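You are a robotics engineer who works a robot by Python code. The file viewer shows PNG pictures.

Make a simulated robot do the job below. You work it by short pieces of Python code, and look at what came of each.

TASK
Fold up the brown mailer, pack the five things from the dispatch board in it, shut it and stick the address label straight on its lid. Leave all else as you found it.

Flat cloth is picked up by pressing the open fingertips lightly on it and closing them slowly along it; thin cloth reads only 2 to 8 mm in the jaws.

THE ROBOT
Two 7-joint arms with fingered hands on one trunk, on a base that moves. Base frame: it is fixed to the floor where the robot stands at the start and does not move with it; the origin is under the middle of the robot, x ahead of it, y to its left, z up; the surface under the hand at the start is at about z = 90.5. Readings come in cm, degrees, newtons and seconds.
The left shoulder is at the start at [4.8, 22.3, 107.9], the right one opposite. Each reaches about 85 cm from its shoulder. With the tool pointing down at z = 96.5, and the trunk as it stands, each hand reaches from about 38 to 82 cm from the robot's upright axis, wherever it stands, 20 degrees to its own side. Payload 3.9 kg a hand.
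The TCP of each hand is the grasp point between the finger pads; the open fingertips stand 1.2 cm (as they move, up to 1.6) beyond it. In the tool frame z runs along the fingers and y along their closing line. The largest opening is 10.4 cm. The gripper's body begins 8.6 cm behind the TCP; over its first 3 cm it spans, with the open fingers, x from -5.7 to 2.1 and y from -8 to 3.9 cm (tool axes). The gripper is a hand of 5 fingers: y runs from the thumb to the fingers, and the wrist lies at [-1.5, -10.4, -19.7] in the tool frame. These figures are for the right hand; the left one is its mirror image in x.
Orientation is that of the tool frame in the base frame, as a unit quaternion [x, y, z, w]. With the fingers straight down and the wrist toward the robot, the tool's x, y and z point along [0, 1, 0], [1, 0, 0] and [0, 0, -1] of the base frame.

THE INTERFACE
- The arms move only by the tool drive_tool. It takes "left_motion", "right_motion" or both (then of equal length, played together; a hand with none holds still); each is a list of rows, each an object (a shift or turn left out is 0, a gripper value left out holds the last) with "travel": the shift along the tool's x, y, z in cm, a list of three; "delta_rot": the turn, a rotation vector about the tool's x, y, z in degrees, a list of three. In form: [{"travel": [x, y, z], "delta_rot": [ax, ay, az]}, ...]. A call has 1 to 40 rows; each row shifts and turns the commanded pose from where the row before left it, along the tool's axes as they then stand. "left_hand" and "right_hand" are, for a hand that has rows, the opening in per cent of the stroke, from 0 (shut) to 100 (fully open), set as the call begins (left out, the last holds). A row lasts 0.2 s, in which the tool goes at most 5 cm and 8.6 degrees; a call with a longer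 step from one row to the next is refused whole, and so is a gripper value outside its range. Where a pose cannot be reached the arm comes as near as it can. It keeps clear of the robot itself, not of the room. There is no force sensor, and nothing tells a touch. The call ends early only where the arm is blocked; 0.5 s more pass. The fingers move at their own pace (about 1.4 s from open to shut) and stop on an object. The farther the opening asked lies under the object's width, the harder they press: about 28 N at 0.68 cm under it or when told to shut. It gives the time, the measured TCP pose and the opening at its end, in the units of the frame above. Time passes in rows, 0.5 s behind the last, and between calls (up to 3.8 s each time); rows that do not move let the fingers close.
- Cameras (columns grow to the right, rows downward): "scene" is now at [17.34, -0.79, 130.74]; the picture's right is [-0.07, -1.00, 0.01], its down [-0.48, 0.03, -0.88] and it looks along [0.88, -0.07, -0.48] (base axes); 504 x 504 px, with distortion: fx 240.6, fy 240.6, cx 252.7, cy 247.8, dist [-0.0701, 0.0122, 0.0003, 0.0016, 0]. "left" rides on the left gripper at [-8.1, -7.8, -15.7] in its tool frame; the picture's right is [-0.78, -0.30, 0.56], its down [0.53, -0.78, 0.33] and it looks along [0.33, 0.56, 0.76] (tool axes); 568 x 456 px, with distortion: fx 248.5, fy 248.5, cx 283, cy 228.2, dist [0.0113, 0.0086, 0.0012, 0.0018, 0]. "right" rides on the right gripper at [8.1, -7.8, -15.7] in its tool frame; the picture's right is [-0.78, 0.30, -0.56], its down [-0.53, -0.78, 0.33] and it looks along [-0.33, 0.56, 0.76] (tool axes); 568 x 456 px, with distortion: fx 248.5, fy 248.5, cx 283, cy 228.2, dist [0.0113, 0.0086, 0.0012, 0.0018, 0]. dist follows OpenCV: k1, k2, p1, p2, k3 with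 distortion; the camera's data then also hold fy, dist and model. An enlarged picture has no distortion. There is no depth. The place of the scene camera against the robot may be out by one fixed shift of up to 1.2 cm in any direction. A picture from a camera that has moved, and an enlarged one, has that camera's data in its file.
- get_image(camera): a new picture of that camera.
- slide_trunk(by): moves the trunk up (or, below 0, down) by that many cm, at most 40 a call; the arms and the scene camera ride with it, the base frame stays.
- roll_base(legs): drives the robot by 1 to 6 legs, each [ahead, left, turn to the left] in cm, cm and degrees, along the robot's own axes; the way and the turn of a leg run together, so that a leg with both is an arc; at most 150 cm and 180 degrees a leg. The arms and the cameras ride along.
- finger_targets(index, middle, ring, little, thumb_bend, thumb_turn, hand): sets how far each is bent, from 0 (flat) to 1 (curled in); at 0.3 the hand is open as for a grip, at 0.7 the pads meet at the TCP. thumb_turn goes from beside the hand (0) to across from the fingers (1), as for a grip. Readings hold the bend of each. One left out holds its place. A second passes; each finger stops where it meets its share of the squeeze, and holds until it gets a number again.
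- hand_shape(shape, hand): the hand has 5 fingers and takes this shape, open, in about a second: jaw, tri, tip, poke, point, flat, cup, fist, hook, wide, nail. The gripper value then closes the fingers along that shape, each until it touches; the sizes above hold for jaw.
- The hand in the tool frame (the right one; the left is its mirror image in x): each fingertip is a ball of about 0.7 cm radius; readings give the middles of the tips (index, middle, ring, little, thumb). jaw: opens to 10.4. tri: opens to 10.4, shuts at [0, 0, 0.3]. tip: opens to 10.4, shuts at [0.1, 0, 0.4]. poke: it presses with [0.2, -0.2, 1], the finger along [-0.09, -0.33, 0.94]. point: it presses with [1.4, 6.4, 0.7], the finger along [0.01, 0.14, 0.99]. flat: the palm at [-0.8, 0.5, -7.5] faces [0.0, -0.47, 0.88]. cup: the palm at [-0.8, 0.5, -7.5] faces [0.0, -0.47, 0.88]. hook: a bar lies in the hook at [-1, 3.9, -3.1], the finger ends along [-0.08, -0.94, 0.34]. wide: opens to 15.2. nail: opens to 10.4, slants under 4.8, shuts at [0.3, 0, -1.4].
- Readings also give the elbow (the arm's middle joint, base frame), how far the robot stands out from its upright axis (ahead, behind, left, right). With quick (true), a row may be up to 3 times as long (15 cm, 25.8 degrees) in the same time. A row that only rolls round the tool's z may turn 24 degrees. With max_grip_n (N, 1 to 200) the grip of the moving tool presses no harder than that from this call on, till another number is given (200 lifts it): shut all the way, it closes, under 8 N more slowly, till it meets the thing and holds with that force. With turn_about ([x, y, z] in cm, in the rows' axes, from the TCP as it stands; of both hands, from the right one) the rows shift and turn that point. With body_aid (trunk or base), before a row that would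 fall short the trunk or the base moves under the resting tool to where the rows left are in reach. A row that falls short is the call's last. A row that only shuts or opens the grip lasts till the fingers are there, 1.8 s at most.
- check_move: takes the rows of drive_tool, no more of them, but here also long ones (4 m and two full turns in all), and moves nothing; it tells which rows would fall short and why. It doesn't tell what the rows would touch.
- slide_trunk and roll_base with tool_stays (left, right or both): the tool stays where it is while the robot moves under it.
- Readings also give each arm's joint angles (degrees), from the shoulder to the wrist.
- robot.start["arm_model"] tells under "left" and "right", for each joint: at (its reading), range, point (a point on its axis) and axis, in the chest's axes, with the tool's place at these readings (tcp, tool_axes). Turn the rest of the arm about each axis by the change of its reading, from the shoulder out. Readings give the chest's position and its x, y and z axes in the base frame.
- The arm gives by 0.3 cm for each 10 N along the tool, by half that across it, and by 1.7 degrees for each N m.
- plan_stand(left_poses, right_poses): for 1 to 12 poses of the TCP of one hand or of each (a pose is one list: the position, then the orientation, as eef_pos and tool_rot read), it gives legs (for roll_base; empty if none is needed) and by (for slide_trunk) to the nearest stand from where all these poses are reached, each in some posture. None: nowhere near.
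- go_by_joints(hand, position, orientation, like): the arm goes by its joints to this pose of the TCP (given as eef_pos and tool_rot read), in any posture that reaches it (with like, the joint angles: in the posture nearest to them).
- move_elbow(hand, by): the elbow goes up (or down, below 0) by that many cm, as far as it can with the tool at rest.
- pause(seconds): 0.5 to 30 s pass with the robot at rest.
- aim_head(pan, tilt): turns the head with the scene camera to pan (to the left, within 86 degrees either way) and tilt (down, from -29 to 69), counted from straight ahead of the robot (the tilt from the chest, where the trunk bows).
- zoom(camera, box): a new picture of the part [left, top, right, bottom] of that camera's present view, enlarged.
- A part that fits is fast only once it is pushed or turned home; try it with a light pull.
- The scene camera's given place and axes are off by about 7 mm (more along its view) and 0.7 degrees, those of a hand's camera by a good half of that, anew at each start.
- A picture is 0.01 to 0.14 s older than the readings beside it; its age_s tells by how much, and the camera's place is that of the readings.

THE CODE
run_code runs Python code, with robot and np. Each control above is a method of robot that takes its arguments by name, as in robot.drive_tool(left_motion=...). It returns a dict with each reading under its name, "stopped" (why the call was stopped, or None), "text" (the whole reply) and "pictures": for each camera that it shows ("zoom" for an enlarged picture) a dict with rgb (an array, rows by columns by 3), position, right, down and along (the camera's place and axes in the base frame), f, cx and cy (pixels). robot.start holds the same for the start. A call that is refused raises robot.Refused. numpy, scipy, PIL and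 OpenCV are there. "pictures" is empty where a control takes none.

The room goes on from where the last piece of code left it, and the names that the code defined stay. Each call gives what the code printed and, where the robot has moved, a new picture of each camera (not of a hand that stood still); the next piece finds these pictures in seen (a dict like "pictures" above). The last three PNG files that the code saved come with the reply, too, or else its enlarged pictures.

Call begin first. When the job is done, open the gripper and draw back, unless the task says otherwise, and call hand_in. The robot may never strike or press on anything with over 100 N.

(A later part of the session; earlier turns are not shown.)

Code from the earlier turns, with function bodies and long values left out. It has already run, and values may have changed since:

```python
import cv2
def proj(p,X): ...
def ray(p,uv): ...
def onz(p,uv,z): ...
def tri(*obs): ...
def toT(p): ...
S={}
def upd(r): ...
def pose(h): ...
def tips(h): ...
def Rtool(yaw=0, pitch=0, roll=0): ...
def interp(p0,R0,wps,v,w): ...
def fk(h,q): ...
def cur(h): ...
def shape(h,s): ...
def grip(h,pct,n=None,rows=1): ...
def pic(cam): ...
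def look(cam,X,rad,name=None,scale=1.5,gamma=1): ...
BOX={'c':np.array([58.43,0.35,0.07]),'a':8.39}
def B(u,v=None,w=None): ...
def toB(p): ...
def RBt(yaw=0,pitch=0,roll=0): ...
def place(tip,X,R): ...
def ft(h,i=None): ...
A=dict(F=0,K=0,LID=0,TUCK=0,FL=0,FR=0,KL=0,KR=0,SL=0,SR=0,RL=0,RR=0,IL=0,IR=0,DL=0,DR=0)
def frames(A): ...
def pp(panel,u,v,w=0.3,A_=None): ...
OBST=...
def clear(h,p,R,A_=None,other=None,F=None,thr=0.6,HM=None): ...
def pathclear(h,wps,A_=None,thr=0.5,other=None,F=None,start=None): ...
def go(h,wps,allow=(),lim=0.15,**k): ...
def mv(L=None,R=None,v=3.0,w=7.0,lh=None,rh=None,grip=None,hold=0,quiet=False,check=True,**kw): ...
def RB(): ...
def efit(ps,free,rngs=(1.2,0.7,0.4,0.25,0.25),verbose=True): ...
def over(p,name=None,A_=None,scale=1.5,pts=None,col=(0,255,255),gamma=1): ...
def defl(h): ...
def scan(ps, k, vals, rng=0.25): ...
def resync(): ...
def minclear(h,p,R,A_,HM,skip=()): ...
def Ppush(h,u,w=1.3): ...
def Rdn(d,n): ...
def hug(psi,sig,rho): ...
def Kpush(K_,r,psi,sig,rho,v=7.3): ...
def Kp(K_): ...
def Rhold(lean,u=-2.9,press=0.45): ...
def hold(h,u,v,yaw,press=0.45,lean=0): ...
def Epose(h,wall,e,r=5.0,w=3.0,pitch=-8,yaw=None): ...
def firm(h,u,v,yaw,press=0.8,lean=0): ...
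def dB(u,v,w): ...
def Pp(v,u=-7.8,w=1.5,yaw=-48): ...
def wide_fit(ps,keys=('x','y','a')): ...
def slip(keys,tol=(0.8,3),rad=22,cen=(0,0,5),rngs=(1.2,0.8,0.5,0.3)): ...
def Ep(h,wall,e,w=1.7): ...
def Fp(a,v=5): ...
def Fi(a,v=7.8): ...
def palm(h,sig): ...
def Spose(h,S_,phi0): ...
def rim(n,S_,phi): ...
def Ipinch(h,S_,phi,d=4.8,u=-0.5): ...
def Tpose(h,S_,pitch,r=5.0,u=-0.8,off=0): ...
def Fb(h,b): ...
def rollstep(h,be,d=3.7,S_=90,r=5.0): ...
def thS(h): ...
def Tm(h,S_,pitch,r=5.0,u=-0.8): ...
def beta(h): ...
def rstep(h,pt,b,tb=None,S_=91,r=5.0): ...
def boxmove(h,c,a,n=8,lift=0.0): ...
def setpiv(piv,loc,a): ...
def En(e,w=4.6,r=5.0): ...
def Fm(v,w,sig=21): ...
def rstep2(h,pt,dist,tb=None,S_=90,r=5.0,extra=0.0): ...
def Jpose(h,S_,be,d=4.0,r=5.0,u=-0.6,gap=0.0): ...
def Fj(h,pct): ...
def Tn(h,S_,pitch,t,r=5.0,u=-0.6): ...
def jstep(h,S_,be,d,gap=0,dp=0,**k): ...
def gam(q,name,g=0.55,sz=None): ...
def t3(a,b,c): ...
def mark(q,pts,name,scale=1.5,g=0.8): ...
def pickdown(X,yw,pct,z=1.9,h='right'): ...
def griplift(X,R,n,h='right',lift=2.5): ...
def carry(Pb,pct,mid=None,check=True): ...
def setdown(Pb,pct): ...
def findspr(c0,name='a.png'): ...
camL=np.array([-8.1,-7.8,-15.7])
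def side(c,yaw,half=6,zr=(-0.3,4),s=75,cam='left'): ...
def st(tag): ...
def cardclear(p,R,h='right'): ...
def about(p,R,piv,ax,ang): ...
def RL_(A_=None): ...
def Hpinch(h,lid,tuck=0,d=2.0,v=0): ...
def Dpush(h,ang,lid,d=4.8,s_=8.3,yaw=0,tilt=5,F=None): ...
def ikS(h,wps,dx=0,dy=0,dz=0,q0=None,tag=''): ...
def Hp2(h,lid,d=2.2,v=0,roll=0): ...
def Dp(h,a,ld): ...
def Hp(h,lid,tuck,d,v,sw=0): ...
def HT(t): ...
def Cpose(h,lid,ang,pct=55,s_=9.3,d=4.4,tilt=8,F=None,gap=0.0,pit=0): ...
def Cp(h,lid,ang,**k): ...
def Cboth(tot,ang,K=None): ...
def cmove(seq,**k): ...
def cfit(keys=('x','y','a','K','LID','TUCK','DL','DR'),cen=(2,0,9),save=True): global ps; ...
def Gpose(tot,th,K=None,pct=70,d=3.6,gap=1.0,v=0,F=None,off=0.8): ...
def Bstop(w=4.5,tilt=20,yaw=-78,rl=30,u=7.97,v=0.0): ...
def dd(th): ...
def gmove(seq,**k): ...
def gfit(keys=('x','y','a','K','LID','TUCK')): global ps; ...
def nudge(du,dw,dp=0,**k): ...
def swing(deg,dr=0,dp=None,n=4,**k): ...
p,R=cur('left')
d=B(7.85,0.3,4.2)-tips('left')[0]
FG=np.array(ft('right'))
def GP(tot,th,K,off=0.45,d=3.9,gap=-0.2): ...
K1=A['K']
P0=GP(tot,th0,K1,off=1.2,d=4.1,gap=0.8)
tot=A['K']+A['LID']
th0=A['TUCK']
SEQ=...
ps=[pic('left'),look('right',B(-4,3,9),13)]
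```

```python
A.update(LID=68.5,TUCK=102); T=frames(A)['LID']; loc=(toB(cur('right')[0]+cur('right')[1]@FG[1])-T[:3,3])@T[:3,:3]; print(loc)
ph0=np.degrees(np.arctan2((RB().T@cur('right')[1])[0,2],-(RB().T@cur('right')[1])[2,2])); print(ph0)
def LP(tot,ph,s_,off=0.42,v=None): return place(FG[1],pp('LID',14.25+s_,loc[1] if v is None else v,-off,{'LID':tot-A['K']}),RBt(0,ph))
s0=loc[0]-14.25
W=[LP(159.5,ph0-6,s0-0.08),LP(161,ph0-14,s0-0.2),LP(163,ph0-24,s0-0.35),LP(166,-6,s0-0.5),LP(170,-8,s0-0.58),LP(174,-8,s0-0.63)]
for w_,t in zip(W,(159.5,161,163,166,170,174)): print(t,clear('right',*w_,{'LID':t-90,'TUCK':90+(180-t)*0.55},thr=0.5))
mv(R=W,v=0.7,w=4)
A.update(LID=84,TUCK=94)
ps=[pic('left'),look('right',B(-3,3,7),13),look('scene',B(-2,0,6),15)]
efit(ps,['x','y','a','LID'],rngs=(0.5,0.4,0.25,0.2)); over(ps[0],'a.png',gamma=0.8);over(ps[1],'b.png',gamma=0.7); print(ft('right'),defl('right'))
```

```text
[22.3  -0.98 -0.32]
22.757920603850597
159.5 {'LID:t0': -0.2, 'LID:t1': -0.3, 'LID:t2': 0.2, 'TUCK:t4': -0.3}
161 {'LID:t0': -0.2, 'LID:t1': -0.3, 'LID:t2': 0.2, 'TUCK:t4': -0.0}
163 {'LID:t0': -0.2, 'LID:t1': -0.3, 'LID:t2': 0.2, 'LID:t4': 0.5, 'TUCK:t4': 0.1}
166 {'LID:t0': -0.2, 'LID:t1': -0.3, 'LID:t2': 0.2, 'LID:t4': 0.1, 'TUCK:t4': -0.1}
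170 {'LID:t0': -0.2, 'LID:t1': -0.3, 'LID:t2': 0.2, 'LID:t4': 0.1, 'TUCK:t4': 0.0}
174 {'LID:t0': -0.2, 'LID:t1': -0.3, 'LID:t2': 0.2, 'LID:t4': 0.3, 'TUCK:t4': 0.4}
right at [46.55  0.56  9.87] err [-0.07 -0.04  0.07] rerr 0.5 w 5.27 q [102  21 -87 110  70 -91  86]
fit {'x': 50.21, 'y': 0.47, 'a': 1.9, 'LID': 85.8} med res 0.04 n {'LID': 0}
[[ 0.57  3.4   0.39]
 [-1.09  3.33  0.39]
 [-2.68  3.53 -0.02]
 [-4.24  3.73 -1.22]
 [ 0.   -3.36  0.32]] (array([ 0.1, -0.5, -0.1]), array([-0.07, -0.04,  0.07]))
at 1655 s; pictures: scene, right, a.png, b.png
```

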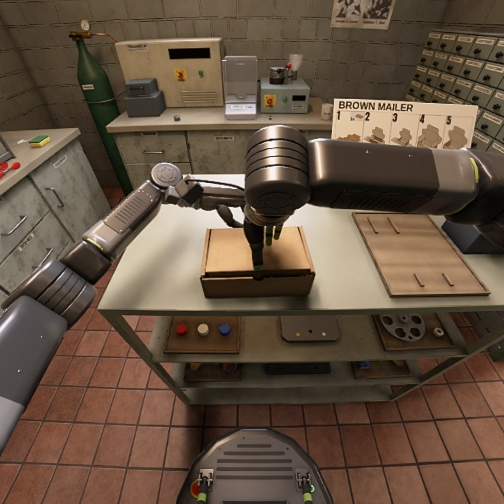

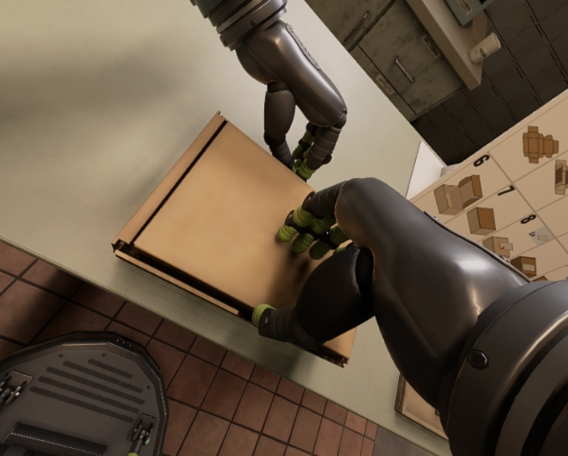

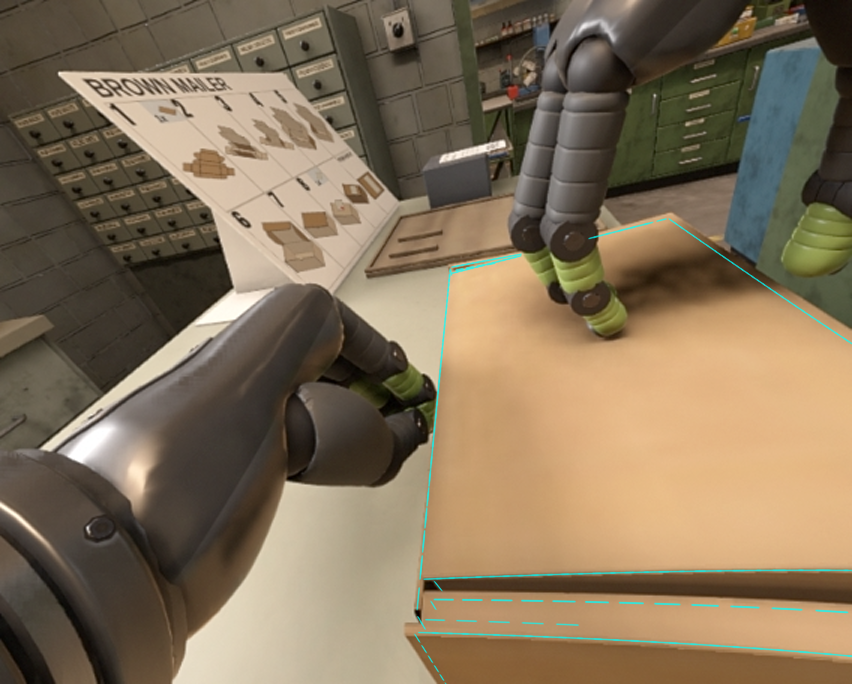

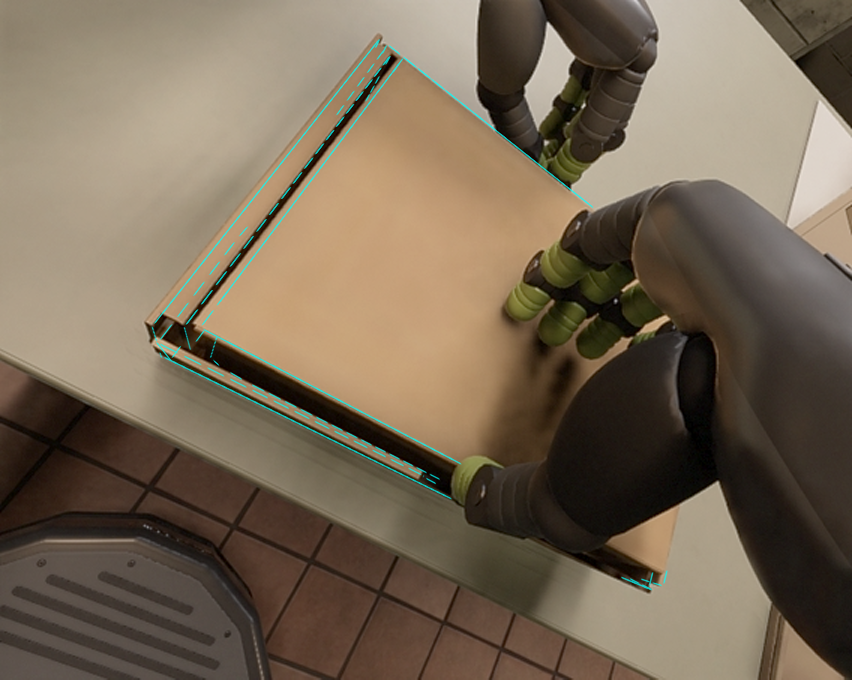

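```python
mv(R=[LP(177,-8,s0-0.66),LP(180,-8,s0-0.7),LP(182.5,-8,s0-0.72)],v=0.3,w=4,hold=5)
A.update(LID=92,TUCK=89)
ps=[pic('left'),look('right',B(-3,3,7),13)]; efit(ps,['LID'],rngs=(0.5,0.4,0.25,0.2)); over(ps[0],'a.png',gamma=0.8); print(ft('right'),defl('right'))
upd(robot.pause(seconds=2))
p,R=cur('right'); mv(R=[(p+[0,0,1.5],R)],v=0.3); mv(R=[(p+[0,0,4],R)],v=1.5)
upd(robot.pause(seconds=2))
ps=[pic('left'),look('right',B(-3,3,7),13),look('scene',B(-2,0,6),15)]
scan(ps,'LID',np.arange(70,94,1.)); efit(ps,['x','y','a','LID','F'],rngs=(0.5,0.4,0.25,0.2)); over(ps[0],'b.png',gamma=0.8);over(ps[1],'c.png',gamma=0.7)
```

```text
right at [46.57  0.49  8.99] err [-0.   -0.    0.28] rerr 0.8 w 5.37 q [101  21 -88 111  69 -91  87]
fit {'LID': 90.9} med res 0.01 n {'LID': 0}
[[ 0.48  3.37  0.45]
 [-1.03  3.44  0.41]
 [-2.68  3.53 -0.02]
 [-4.24  3.73 -1.22]
 [ 0.03 -3.56  0.33]] (array([ 0.2, -0.7, -0.4]), array([-0.  , -0.  ,  0.28]))
right at [46.61  0.6  10.19] err [ 0.04  0.1  -0.02] rerr 0.2 w 5.37 q [102  21 -87 110  71 -91  86]
right at [46.62  0.57 12.68] err [ 0.05  0.07 -0.03] rerr 0.2 w 5.37 q [105  21 -85 109  74 -93  84]
fit {'x': 49.99, 'y': 0.48, 'a': 1.6, 'LID': 93.8, 'F': 88.6} med res 0.01 n {'LID': 0, 'F': 64}
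at 1664 s; pictures: scene, right, a.png, b.png, c.png
```

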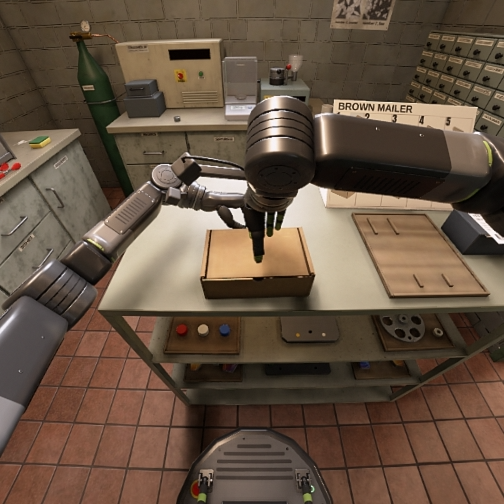

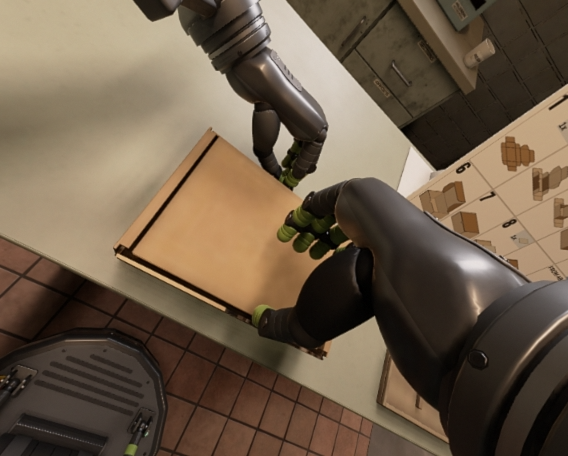

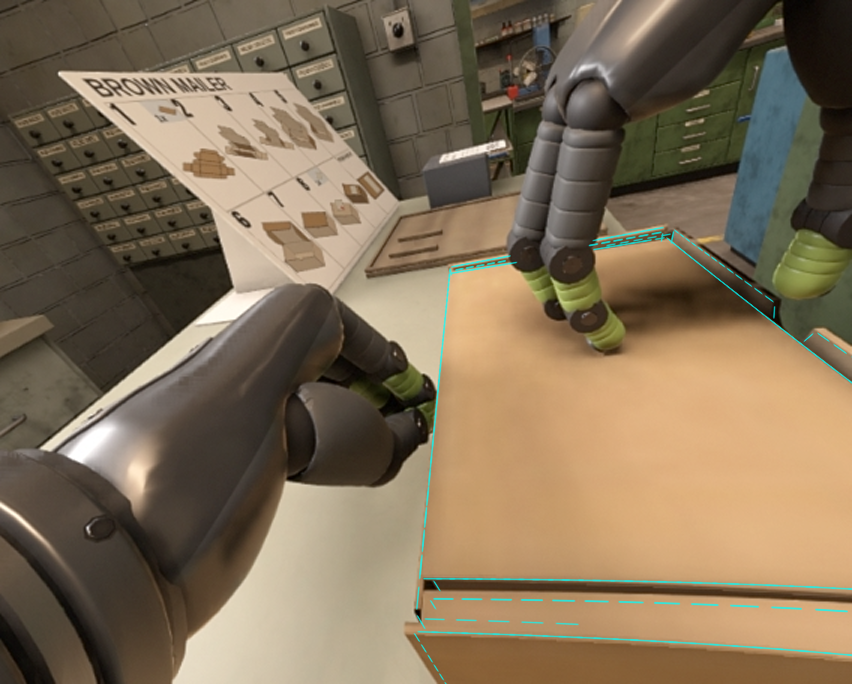

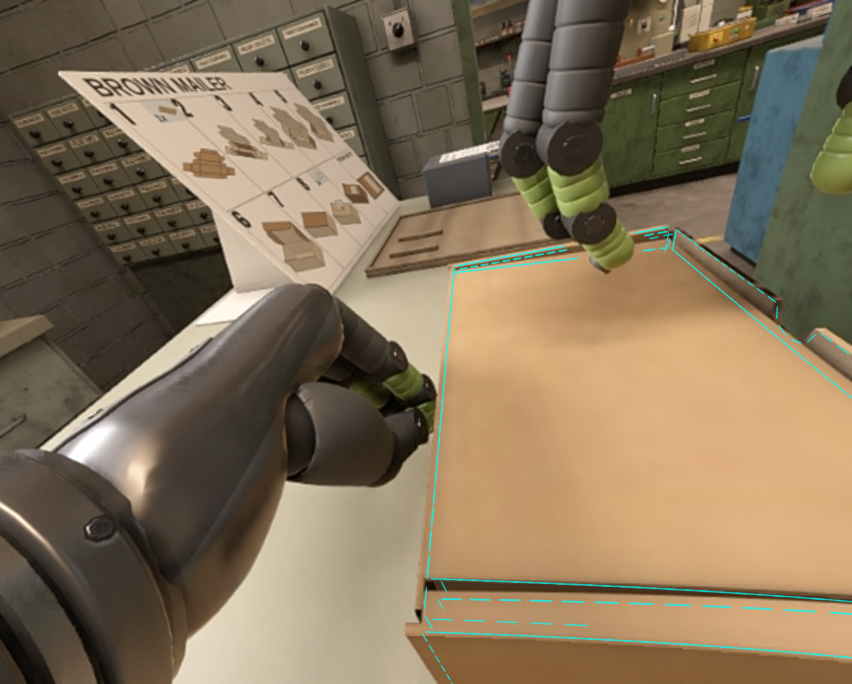

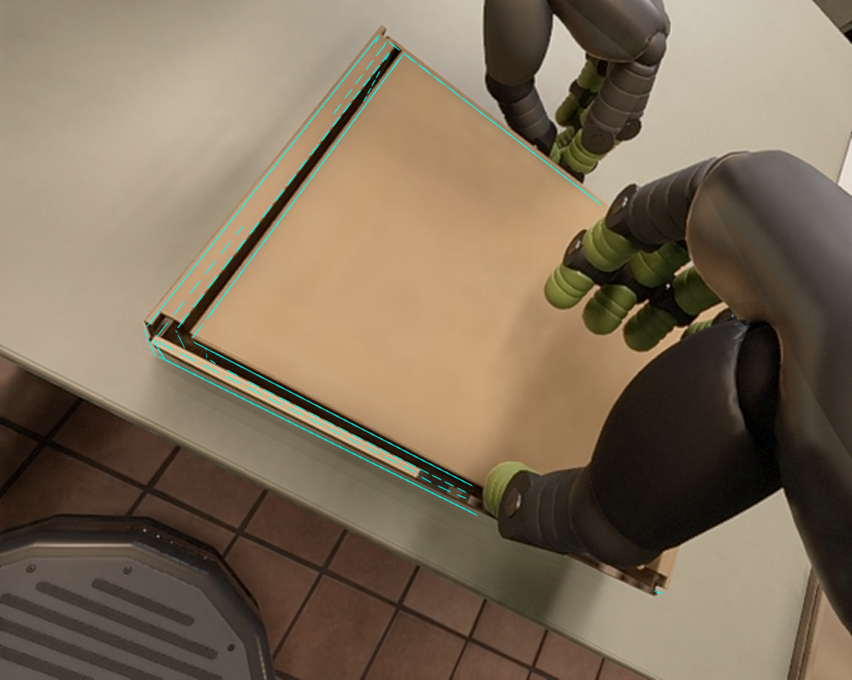

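```python
A.update(LID=90.7,TUCK=89,F=87.5,K=90)
p,R=cur('left'); pr_,Rr_=cur('right')
mv(L=[(p+dB(1.5,0,0),R),(p+dB(2,5,6),R),(p+dB(-2,18,16),R)],R=[(pr_+[0,0,6],Rr_),(pr_+[2,-22,14],RBt(0,0))],v=2.5)
upd(robot.pause(seconds=5))
ps=[pic('left'),pic('right'),look('scene',B(0,0,5),15)]
efit(ps,['x','y','a','K','LID','F'],rngs=(0.4,0.25,0.2)); over(ps[2],'a.png'); look('scene',B(0,0,5),14,'b.png')
```

```text
left at [56.13 19.63 20.37] err [ 0.08 -0.05  0.04] rerr 0.2 w 0.0 q [ 81  38 -45  59 125 -94 -36]
right at [ 48.62 -21.46  26.67] err [ 0.05  0.04 -0.04] rerr 0.3 w 5.37 q [114  53 -72 110  83 -96  53]
fit {'x': 49.99, 'y': 0.49, 'a': 1.6, 'K': 92.2, 'LID': 91.3, 'F': 88.5} med res 0.03 n {'K': 0, 'LID': 0, 'F': 69}
at 1672 s; pictures: scene, right, left, a.png, b.png
```

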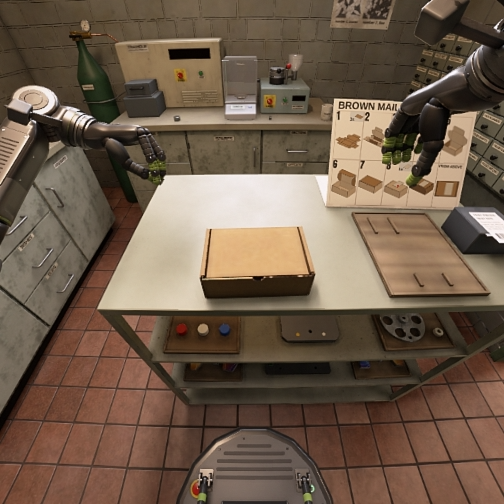

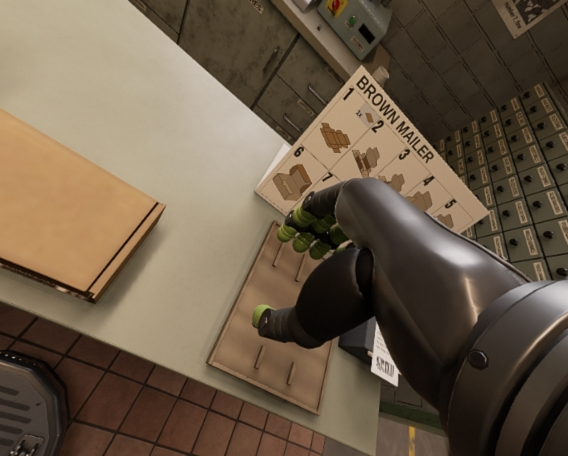

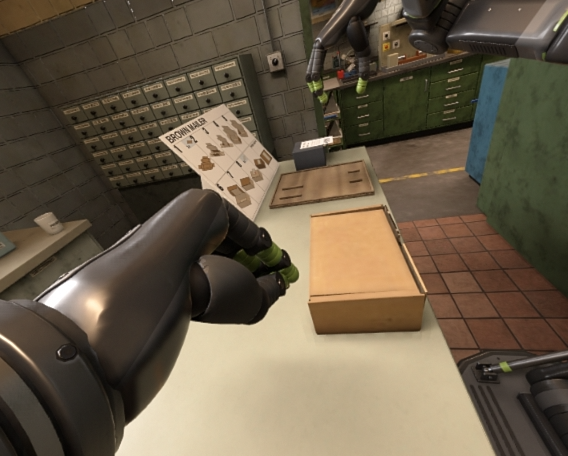

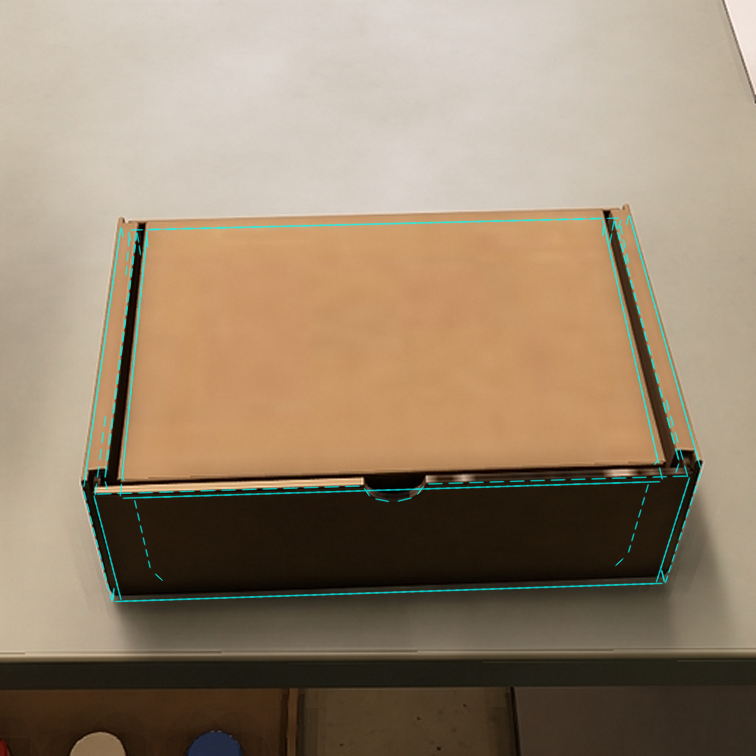

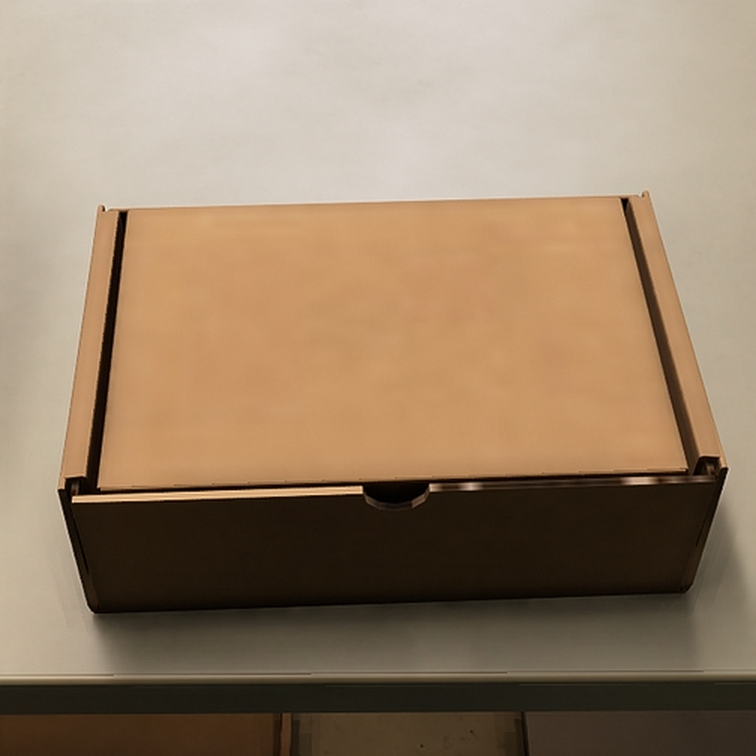

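```python
BOX['c']=np.array([50.25,0.5,0.07]); BOX['a']=1.7; A.update(K=90,LID=90.7,F=87.5)
upd(robot.aim_head(pan=-40,tilt=35))
Rv=Rtool(-20,25)
mv(R=[(np.array([52,-52,22.]),Rtool(0,20))],v=3.5)
print(camL if 'camL' in globals() else None)
look('scene',[57,-59,6],11,'a.png',scale=1.8); look('right',[57,-59,6],11,'b.png',scale=1.8)
```

```text
right at [ 52.2  -51.93  21.98] err [ 0.2   0.07 -0.02] rerr 0.0 w 5.37 q [ 95  89 -69  94  86 -56   6]
[ -8.1  -7.8 -15.7]
at 1676 s; pictures: scene, right, a.png, b.png
```

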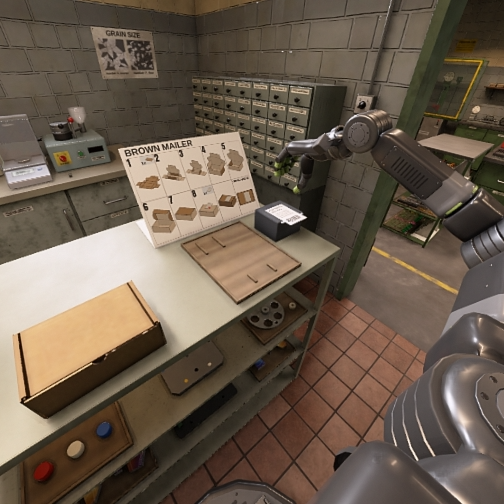

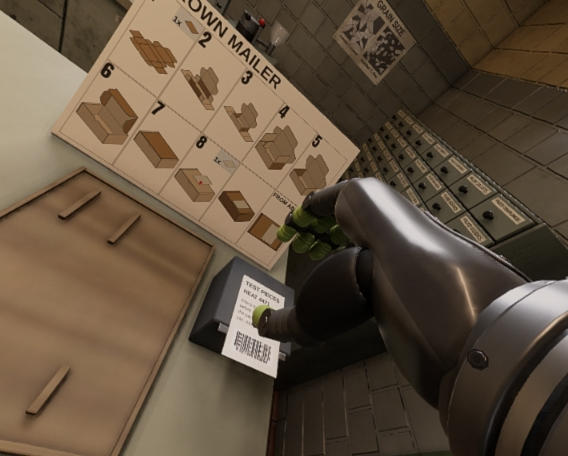

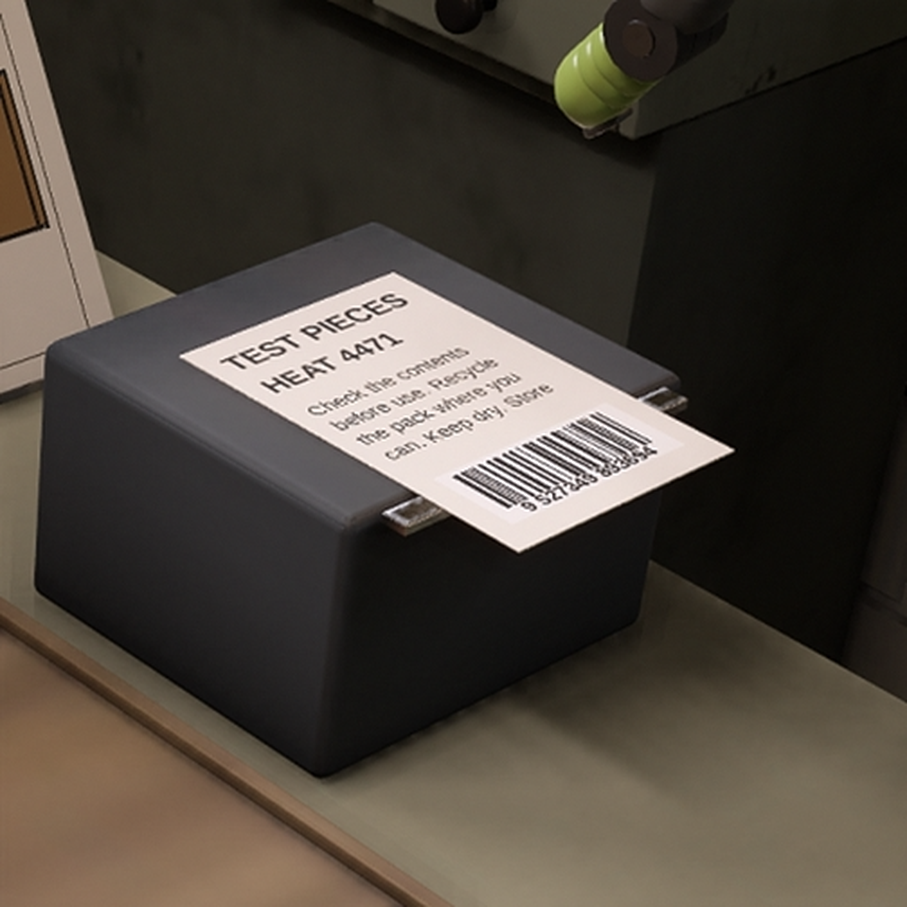

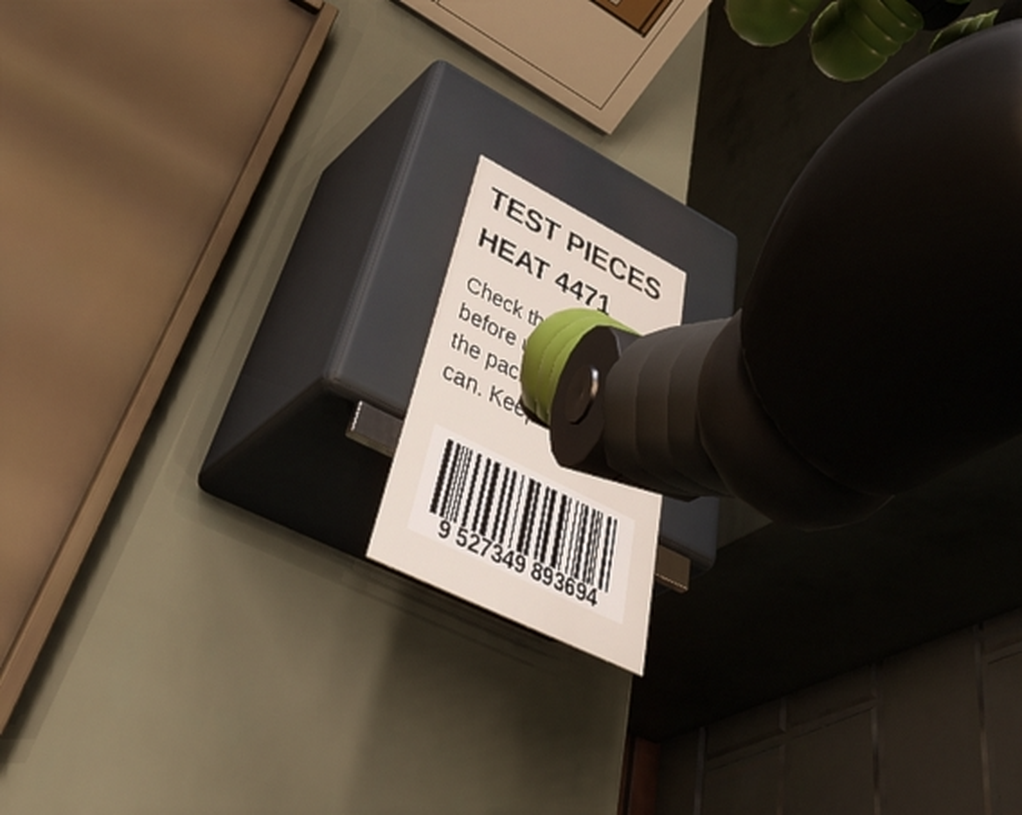

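```python
qs=look('scene',[57,-59,6],11); qr=look('right',[57,-59,6],11)
us=np.array([(180,355),(394,272),(520,552),(734,451),(384,514),(689,397),(340,522),(322,776)])/1.8-0.3
ur=np.array([(481,155),(686,272),(366,556),(643,675),(347,429),(689,578),(327,378),(199,485)])/1.8-0.3
def tri2(obs):
    M=np.zeros((3,3)); b=np.zeros(3); L=[]
    for q,u in obs:
        d=ray(q,u); d=d[1] if isinstance(d,tuple) else d; d=d/np.linalg.norm(d); P_=np.eye(3)-np.outer(d,d); M+=P_; b+=P_@q['position']; L.append((P_,q['position']))
    X=np.linalg.solve(M,b); return X,max(np.linalg.norm(P_@(X-c)) for P_,c in L)
LC=[]
for a_,b_ in zip(us,ur):
    X,e=tri2([(qs,a_),(qr,b_)]); LC.append(X); print(X,round(e,2))
LC=np.array(LC); print(np.linalg.norm(LC[0]-LC[1]),np.linalg.norm(LC[2]-LC[3]),np.linalg.norm(LC[0]-LC[2]),np.linalg.norm(LC[1]-LC[3]))
```

```text
[ 63.18 -55.47   7.41] 0.16
[ 63.2  -63.15   7.37] 0.16
[ 51.56 -55.23   7.62] 0.18
[ 51.52 -62.8    7.65] 0.2
[ 54.16 -53.81   7.73] 0.44
[ 54.13 -64.1    7.52] 0.08
[ 55.13 -53.18   7.34] 0.27
[ 54.94 -53.26   0.26] 0.17
7.680781565727117 7.563958202335634 11.621939198428786 11.684467100402664
at 1676 s; pictures: 2817_zoom.png, 2820_zoom.png
```

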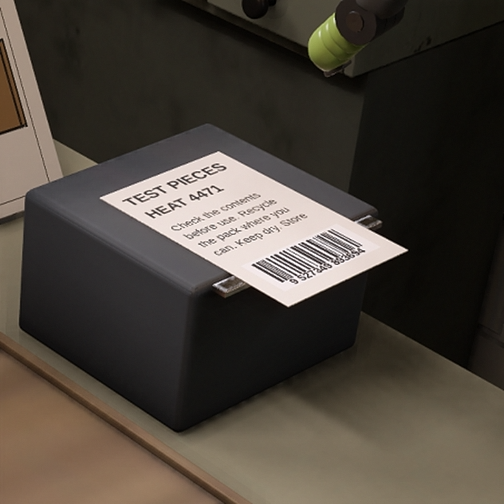

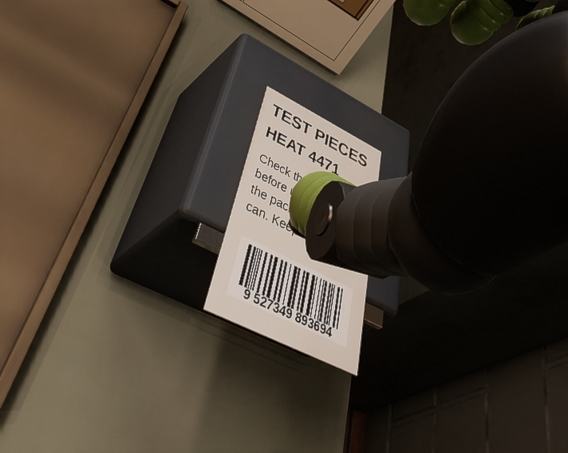

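```python
print(OBST)
ps_=pic('scene'); print('post foot',onz(ps_,[(345,297),(325,293)],-90.5))
def Lpick(pitch=80,X=52.45,z=7.45,yaw=-1.3): return place([-0.2,0,0.33],[X,-59.0,z],Rtool(yaw,pitch))
def Lplace(pitch=68): return place([-0.2,0,0.33],B(-4.6,-1.0,9.8),RBt(0,pitch))
for dx,dy,dz in((0,0,0),(-6,-10,0),(-6,-10,-8),(-8,-25,0),(-8,-25,-8),(-10,15,0),(-10,0,0)):
    Q=ikS('right',interp(*cur('right'),[(Lpick()[0]+[-8,0,6],Lpick()[1]),Lpick()],4,8)+[],dx,dy,dz,tag=str((dx,dy,dz))+' pick')
    ikS('right',interp(*Lpick(),[(Lpick()[0]+[-8,0,8],Lpick()[1]),(Lplace()[0]+[-3,0,6],Lplace()[1]),Lplace()],4,8),dx,dy,dz,q0=Q[-1],tag='      place')
for pt in(75,80,84): print(pt,clear('right',*Lpick(pt),F=Fj('right',30),thr=2.5))
```

```text
{'table': ([40.3, -68.3, -3], [95.5, 33.7, 0.07]), 'tray': ([42.3, -50.7, 0], [71.6, -27.9, 0.62]), 'card': ([76.5, -63.5, 0], [95, -21.3, 28]), 'disp': ([53, -66.5, 0], [66, -53.1, 7.4])}
post foot [[  56.05 -140.64  -90.5 ]
 [  68.31 -131.96  -90.5 ]]
(0, 0, 0) pick right worst 4.88 q0 [ 93.  95. -73.  99.  88. -42.   5.] q1 [ 169.  139. -146.   88.  163.  -28. -115.]
      place right worst 4.37 q0 [ 169.  139. -143.   89.  163.  -30. -113.] q1 [  63.   21. -103.  129.  128.  107.  -95.]
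(-6, -10, 0) pick right worst 0.0 q0 [ 91.  82. -71. 105.  66. -47.  30.] q1 [  88.   73. -131.   85.  -75.  -74.  171.]
      place right worst 0.0 q0 [  92.   80. -130.   94.  -79.  -69.  168.] q1 [  76.    3. -107.  106.  -34. -108.   98.]
(-6, -10, -8) pick right worst 8.66 q0 [100.  77. -67.  99.  72. -59.  24.] q1 [ 169.  136. -146.  107.  -37.   12.   89.]
      place right worst 5.74 q0 [ 169.  134. -146.  109.  -34.    9.   88.] q1 [  84.    3. -100.  112.  -26. -109.   91.]
(-8, -25, 0) pick right worst 0.0 q0 [ 89.  64. -68. 114.  46. -65.  54.] q1 [ 50.  65. -80. 100. -75. -65. 140.]
      place right worst 0.0 q0 [ 50.  70. -80. 108. -73. -65. 137.] q1 [ 56. -21. -86.  71. -53. -86.  87.]
(-8, -25, -8) pick right worst 0.0 q0 [102.  61. -69. 108.  56. -71.  48.] q1 [ 62.  71. -83. 109. -65. -60. 134.]
      place right worst 0.13 q0 [ 63.  76. -82. 117. -62. -60. 131.] q1 [ 80. -21. -95.  78. -27. -98.  91.]
(-10, 15, 0) pick right worst 4.71 q0 [ 94.  64. -58.  32. 103. -56. -45.] q1 [  55.   51.   -2.    7.  162.  -62. -126.]
      place right worst 2.83 q0 [  56.   53.   -4.    7.  163.  -65. -123.] q1 [   9.   19.  -21.  124.  136.   32. -125.]
(-10, 0, 0) pick right worst 0.02 q0 [ 91.  78. -71.  80.  85. -42.   2.] q1 [ 60.  67. -90.  54.  83.  61.  14.]
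      place right worst 0.0 q0 [ 60.  75. -90.  65.  85.  60.  11.] q1 [ 63.  24. -91. 114. 134.  89. -89.]
75 {'disp:t0': 1.5, 'disp:t1': 1.5, 'disp:t2': 1.7, 'disp:t3': 2.5, 'disp:t4': 0.4, 'disp:th': 2.3}
80 {'table:wrist': 1.7, 'disp:t0': 1.6, 'disp:t1': 1.6, 'disp:t2': 1.8, 'disp:t4': 0.2, 'disp:th': 2.0}
84 {'table:cam': 2.4, 'table:palm': 2.5, 'table:wrist': 0.8, 'disp:t0': 1.6, 'disp:t1': 1.6, 'disp:t2': 1.8, 'disp:t4': 0.1, 'disp:th': 1.8}
at 1676 s; pictures: none, as the robot has not moved
```

```python
pl,Rl=cur('left')
mv(L=[(np.array([50,20,24.]),Rtool(-45,10))],R=[(np.array([54,-34,24.]),Rtool(0,35))],v=3.5)
r=upd(robot.roll_base(legs=[[-7,-28,0]])); resync()
upd(robot.aim_head(pan=-22,tilt=35))
shape('right','tri'); grip('right',30,rows=6); upd(robot.pause(seconds=1)); print(ft('right').round(2).tolist(),S['right_width'])
print(pose('left')[0],pose('right')[0],toT(S['chest position']))
```

```text
left at [49.92 19.9  24.1 ] err [-0.08 -0.1   0.1 ] rerr 0.2 w 0.0 q [ 90  57 -51 108  93 -78   8]
right at [ 54.08 -34.34  23.92] err [ 0.08 -0.34 -0.08] rerr 0.2 w 5.37 q [ 92  82 -67 123  50 -54  52]
[[0.85, 2.28, 0.36], [-0.85, 2.28, 0.4], [-2.37, -0.78, -5.5], [-3.57, -0.8, -6.21], [0.0, -2.31, 0.24]] 3.09
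[42.43 -7.9  23.85] [ 46.75 -62.14  23.78] [ -5.68 -26.5   24.14]
at 1689 s; pictures: scene, right, left
```

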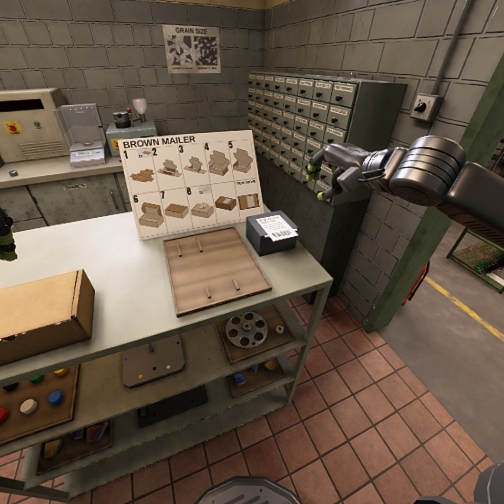

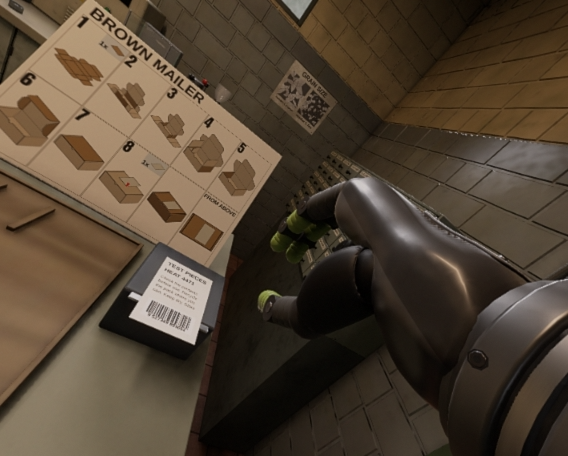

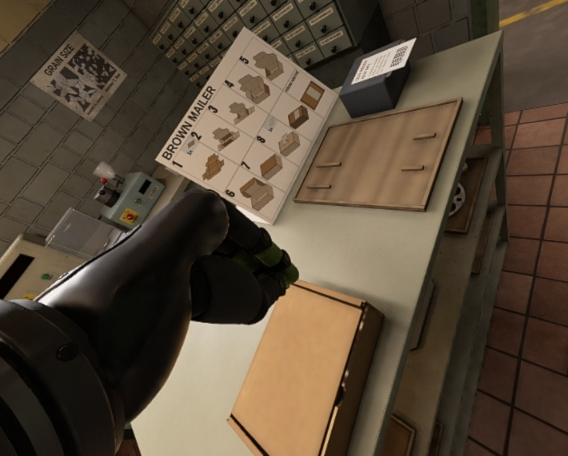

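```python
def labcorners(q,C,thr=None,dbg=None):
    # refine 4 corners (order: far-left, far-right, near-right, near-left) by fitting the four edges
    im=cv2.GaussianBlur(np.log(q['rgb'].astype(np.float32).mean(2)+10),(0,0),0.8); U=proj(q,np.array(C)); cen=U.mean(0); Ls=[]
    for i in range(4):
        a,b=U[i],U[(i+1)%4]; t=(b-a)/np.linalg.norm(b-a); n=np.array([-t[1],t[0]]); n*=np.sign(n@(a-cen)); P=[]
        rng=max(6,0.55*q['f']/np.linalg.norm(np.mean(C,0)-q['position']))
        for s in np.linspace(0.06,0.94,40):
            o=np.arange(-rng*0.6,rng,0.25); pts=a+(b-a)*s+o[:,None]*n
            v=cv2.remap(im,pts[None,:,0].astype(np.float32),pts[None,:,1].astype(np.float32),cv2.INTER_LINEAR)[0]
            g=-(v[4:]-v[:-4]); k=np.where(g>0.55*g.max())[0]
            k=k[k>=k[-1]-10]; j=k[g[k].argmax()]; P.append(pts[j+2])
        P=np.array(P,np.float32); l=cv2.fitLine(P,cv2.DIST_WELSCH,0,0.01,0.01).ravel(); Ls.append(np.cross([l[2],l[3],1],[l[2]+l[0],l[3]+l[1],1]))
    out=[]
    for i in range(4): x=np.cross(Ls[i-1],Ls[i]); out.append(x[:2]/x[2])
    return np.array(out)
C0=LC[[0,1,3,2]]
obsL=[]
for cam in('right','scene','left'):
    q=look(cam,C0.mean(0),9); u=labcorners(q,C0); obsL.append((q,u)); print(cam,(u-proj(q,C0)).round(1).tolist())
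for i in range(4): print(tri(*[(q,u[i]) for q,u in obsL]))
mark(obsL[0][0],C0,'a.png')
Pk=Lpick(); W=[(Pk[0]+[-9,0,8],Rtool(-1.3,60)),(Pk[0]+[-5,0,1.2],Pk[1])]
print(pathclear('right',W+[Pk],thr=1.5)); Q=ikS('right',interp(*cur('right'),W+[Pk],4,8)); print(Q.round()); print([fk('right',q_)[2][3].round() for q_ in Q[::3]])
```

```text
right [[-3.5, 0.9], [-2.6, 1.3], [1.0, 8.6], [-2.1, 7.3]]
scene [[-4.7, -2.6], [-4.5, -2.3], [-0.7, -1.2], [-2.4, -1.3]]
left [[-3.3, 2.7], [-2.9, 2.0], [-4.7, 6.4], [-4.9, 6.8]]
(array([ 63.28, -55.36,   7.38]), [0.14, 0.11, 0.04])
(array([ 63.29, -63.07,   7.34]), [0.14, 0.11, 0.04])
(array([ 51.76, -63.04,   7.34]), [0.21, 0.14, 0.07])
(array([ 51.75, -55.3 ,   7.37]), [0.2, 0.13, 0.07])
{'disp:t4': 0.3}
 right worst 0.0 q0 [ 86.  85. -70. 129.  33. -48.  65.] q1 [ 58.  64. -90. 104. -71. -69. 136.]
[[ 86.  85. -70. 129.  33. -48.  65.]
 [ 81.  88. -74. 134.  12. -46.  81.]
 [ 75.  89. -79. 137. -11. -49.  97.]
 [ 69.  87. -84. 138. -31. -55. 109.]
 [ 64.  82. -87. 132. -48. -60. 119.]
 [ 59.  77. -89. 124. -61. -67. 126.]
 [ 56.  71. -91. 115. -72. -73. 133.]
 [ 57.  67. -90. 110. -71. -71. 134.]
 [ 58.  64. -90. 104. -71. -69. 136.]]
[array([  2., -81.,  24.]), array([  1., -82.,  23.]), array([  8., -79.,  16.])]
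at 1689 s; pictures: a.png
```

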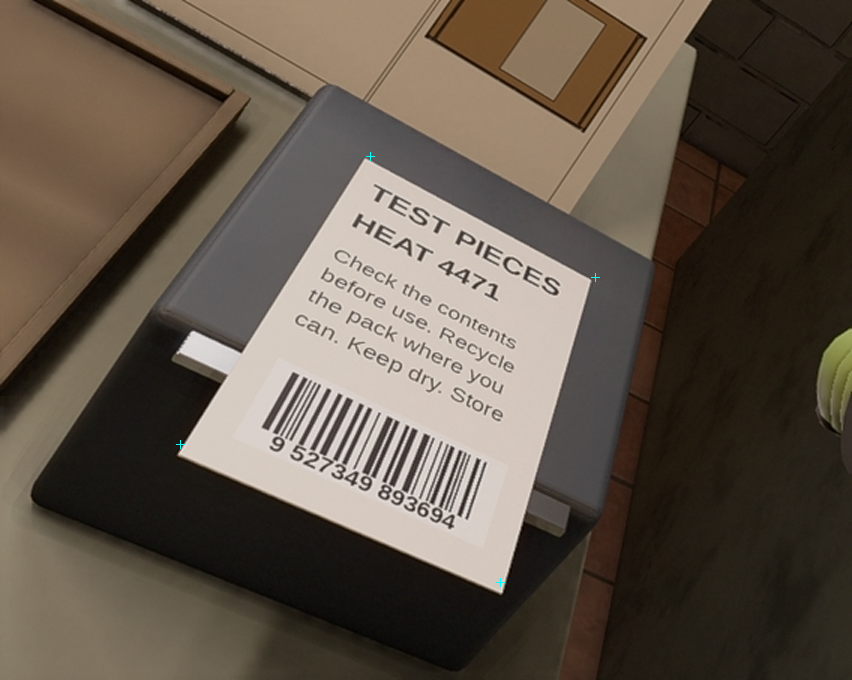

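```python
LAB0=np.array([tri(*[(q,u[i]) for q,u in obsL])[0] for i in range(4)])
Pk=place([0,0,0.33],[52.7,-59.18,7.33],Rtool(-0.2,80))
W=[(Pk[0]+[-9,0,8],Rtool(-0.2,60)),(Pk[0]+[-4,0,0.7],Pk[1])]
go('right',W,v=3,w=6)
mv(L=[(np.array([54,-30,13.]),Rtool(-80,40))],v=3.5)
mv(R=[(Pk[0]+[-1.5,0,0.1],Pk[1]),Pk],v=0.8)
print(tips('right')[[0,1,4]])
q=look('left',[53.5,-59,7.3],6); mark(q,list(LAB0)+list(tips('right')[[0,1,4]]),'a.png')
q=look('right',[53.5,-59,7.3],6); mark(q,list(LAB0)+list(tips('right')[[0,1,4]]),'b.png',g=0.6)
```

```text
right at [ 48.37 -59.13   8.13] err [-0.01  0.05  0.04] rerr 0.1 w 3.09 q [ 54  70 -88 112 -73 -70 135]
left at [ 54.06 -29.77  12.96] err [ 0.06  0.23 -0.04] rerr 0.1 w 0.0 q [ 68  21 -46  72 111 -56 -53]
right at [ 52.24 -59.26   7.25] err [-0.13 -0.09 -0.14] rerr 0.3 w 3.09 q [ 55  65 -86 104 -73 -67 137]
[[ 53.   -58.41   9.43]
 [ 52.94 -60.16   9.34]
 [ 52.11 -59.3    4.73]]
at 1696 s; pictures: scene, right, left, a.png, b.png
```

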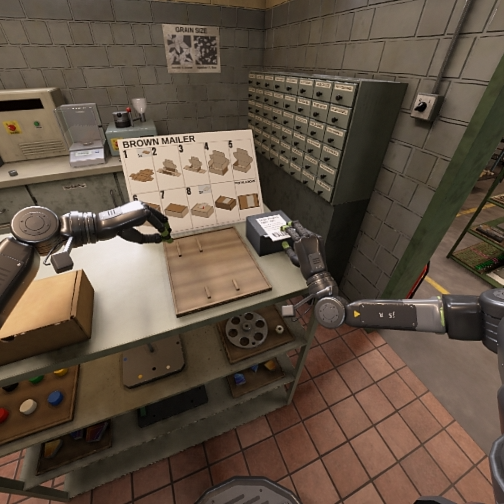

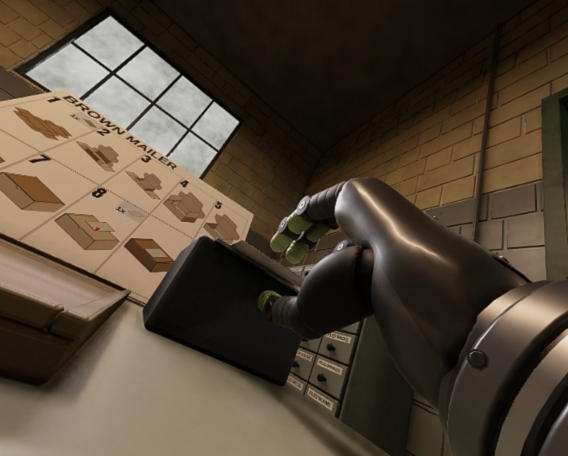

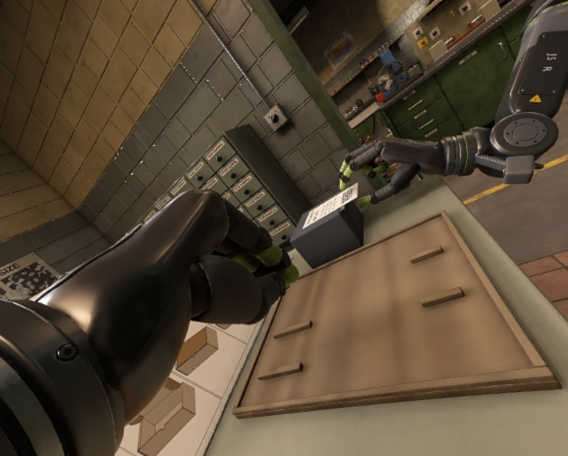

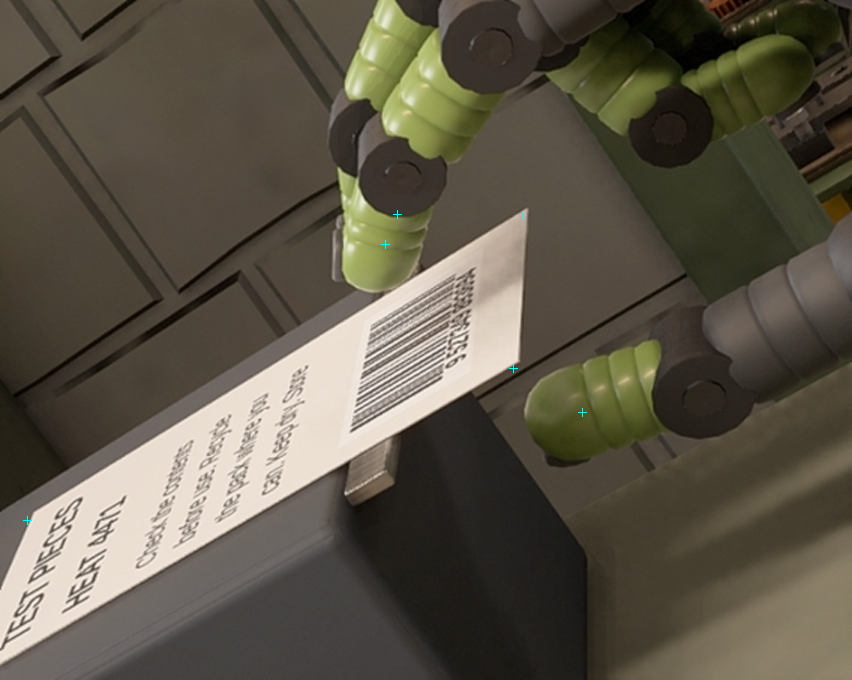

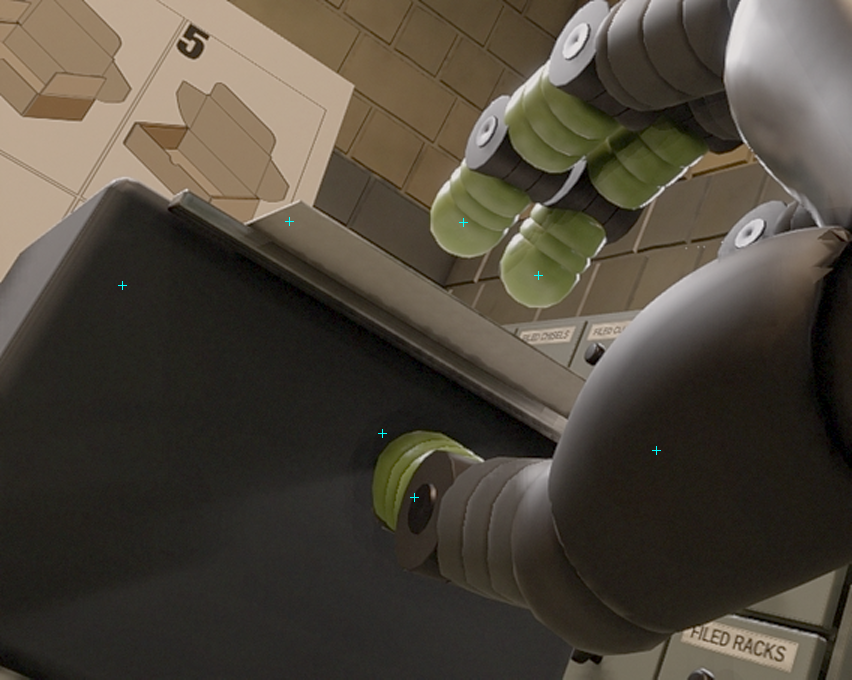

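```python
mv(R=[(Pk[0]+[0.25,0.05,0.3],Pk[1])],v=0.3)
grip('right',0,8,rows=8); print(S['right_width'],ft('right').round(2).tolist(),tips('right')[[0,1,4]],defl('right'))
q=look('left',[55.5,-59,7.3],8); mark(q,list(LAB0)+list(tips('right')[[0,1,4]]),'a.png')
q=look('scene',[56,-59,7.3],9); mark(q,list(LAB0)+list(tips('right')[[0,1,4]]),'b.png')
```

```text
right at [ 52.6  -59.09   7.7 ] err [-0.02  0.04  0.01] rerr 0.3 w 3.09 q [ 56  65 -86 104 -72 -66 137]
0.01 [[0.93, 0.58, 0.41], [-0.88, 0.48, 0.39], [-2.51, -0.61, -6.45], [-3.72, -0.56, -6.91], [-0.01, -0.71, 0.27]] [[ 53.17 -58.17   8.15]
 [ 53.12 -59.98   8.05]
 [ 52.79 -59.11   6.9 ]] (array([-0.1,  0.2, -0. ]), array([ 0.03,  0.03, -0.04]))
at 1699 s; pictures: scene, right, a.png, b.png
```

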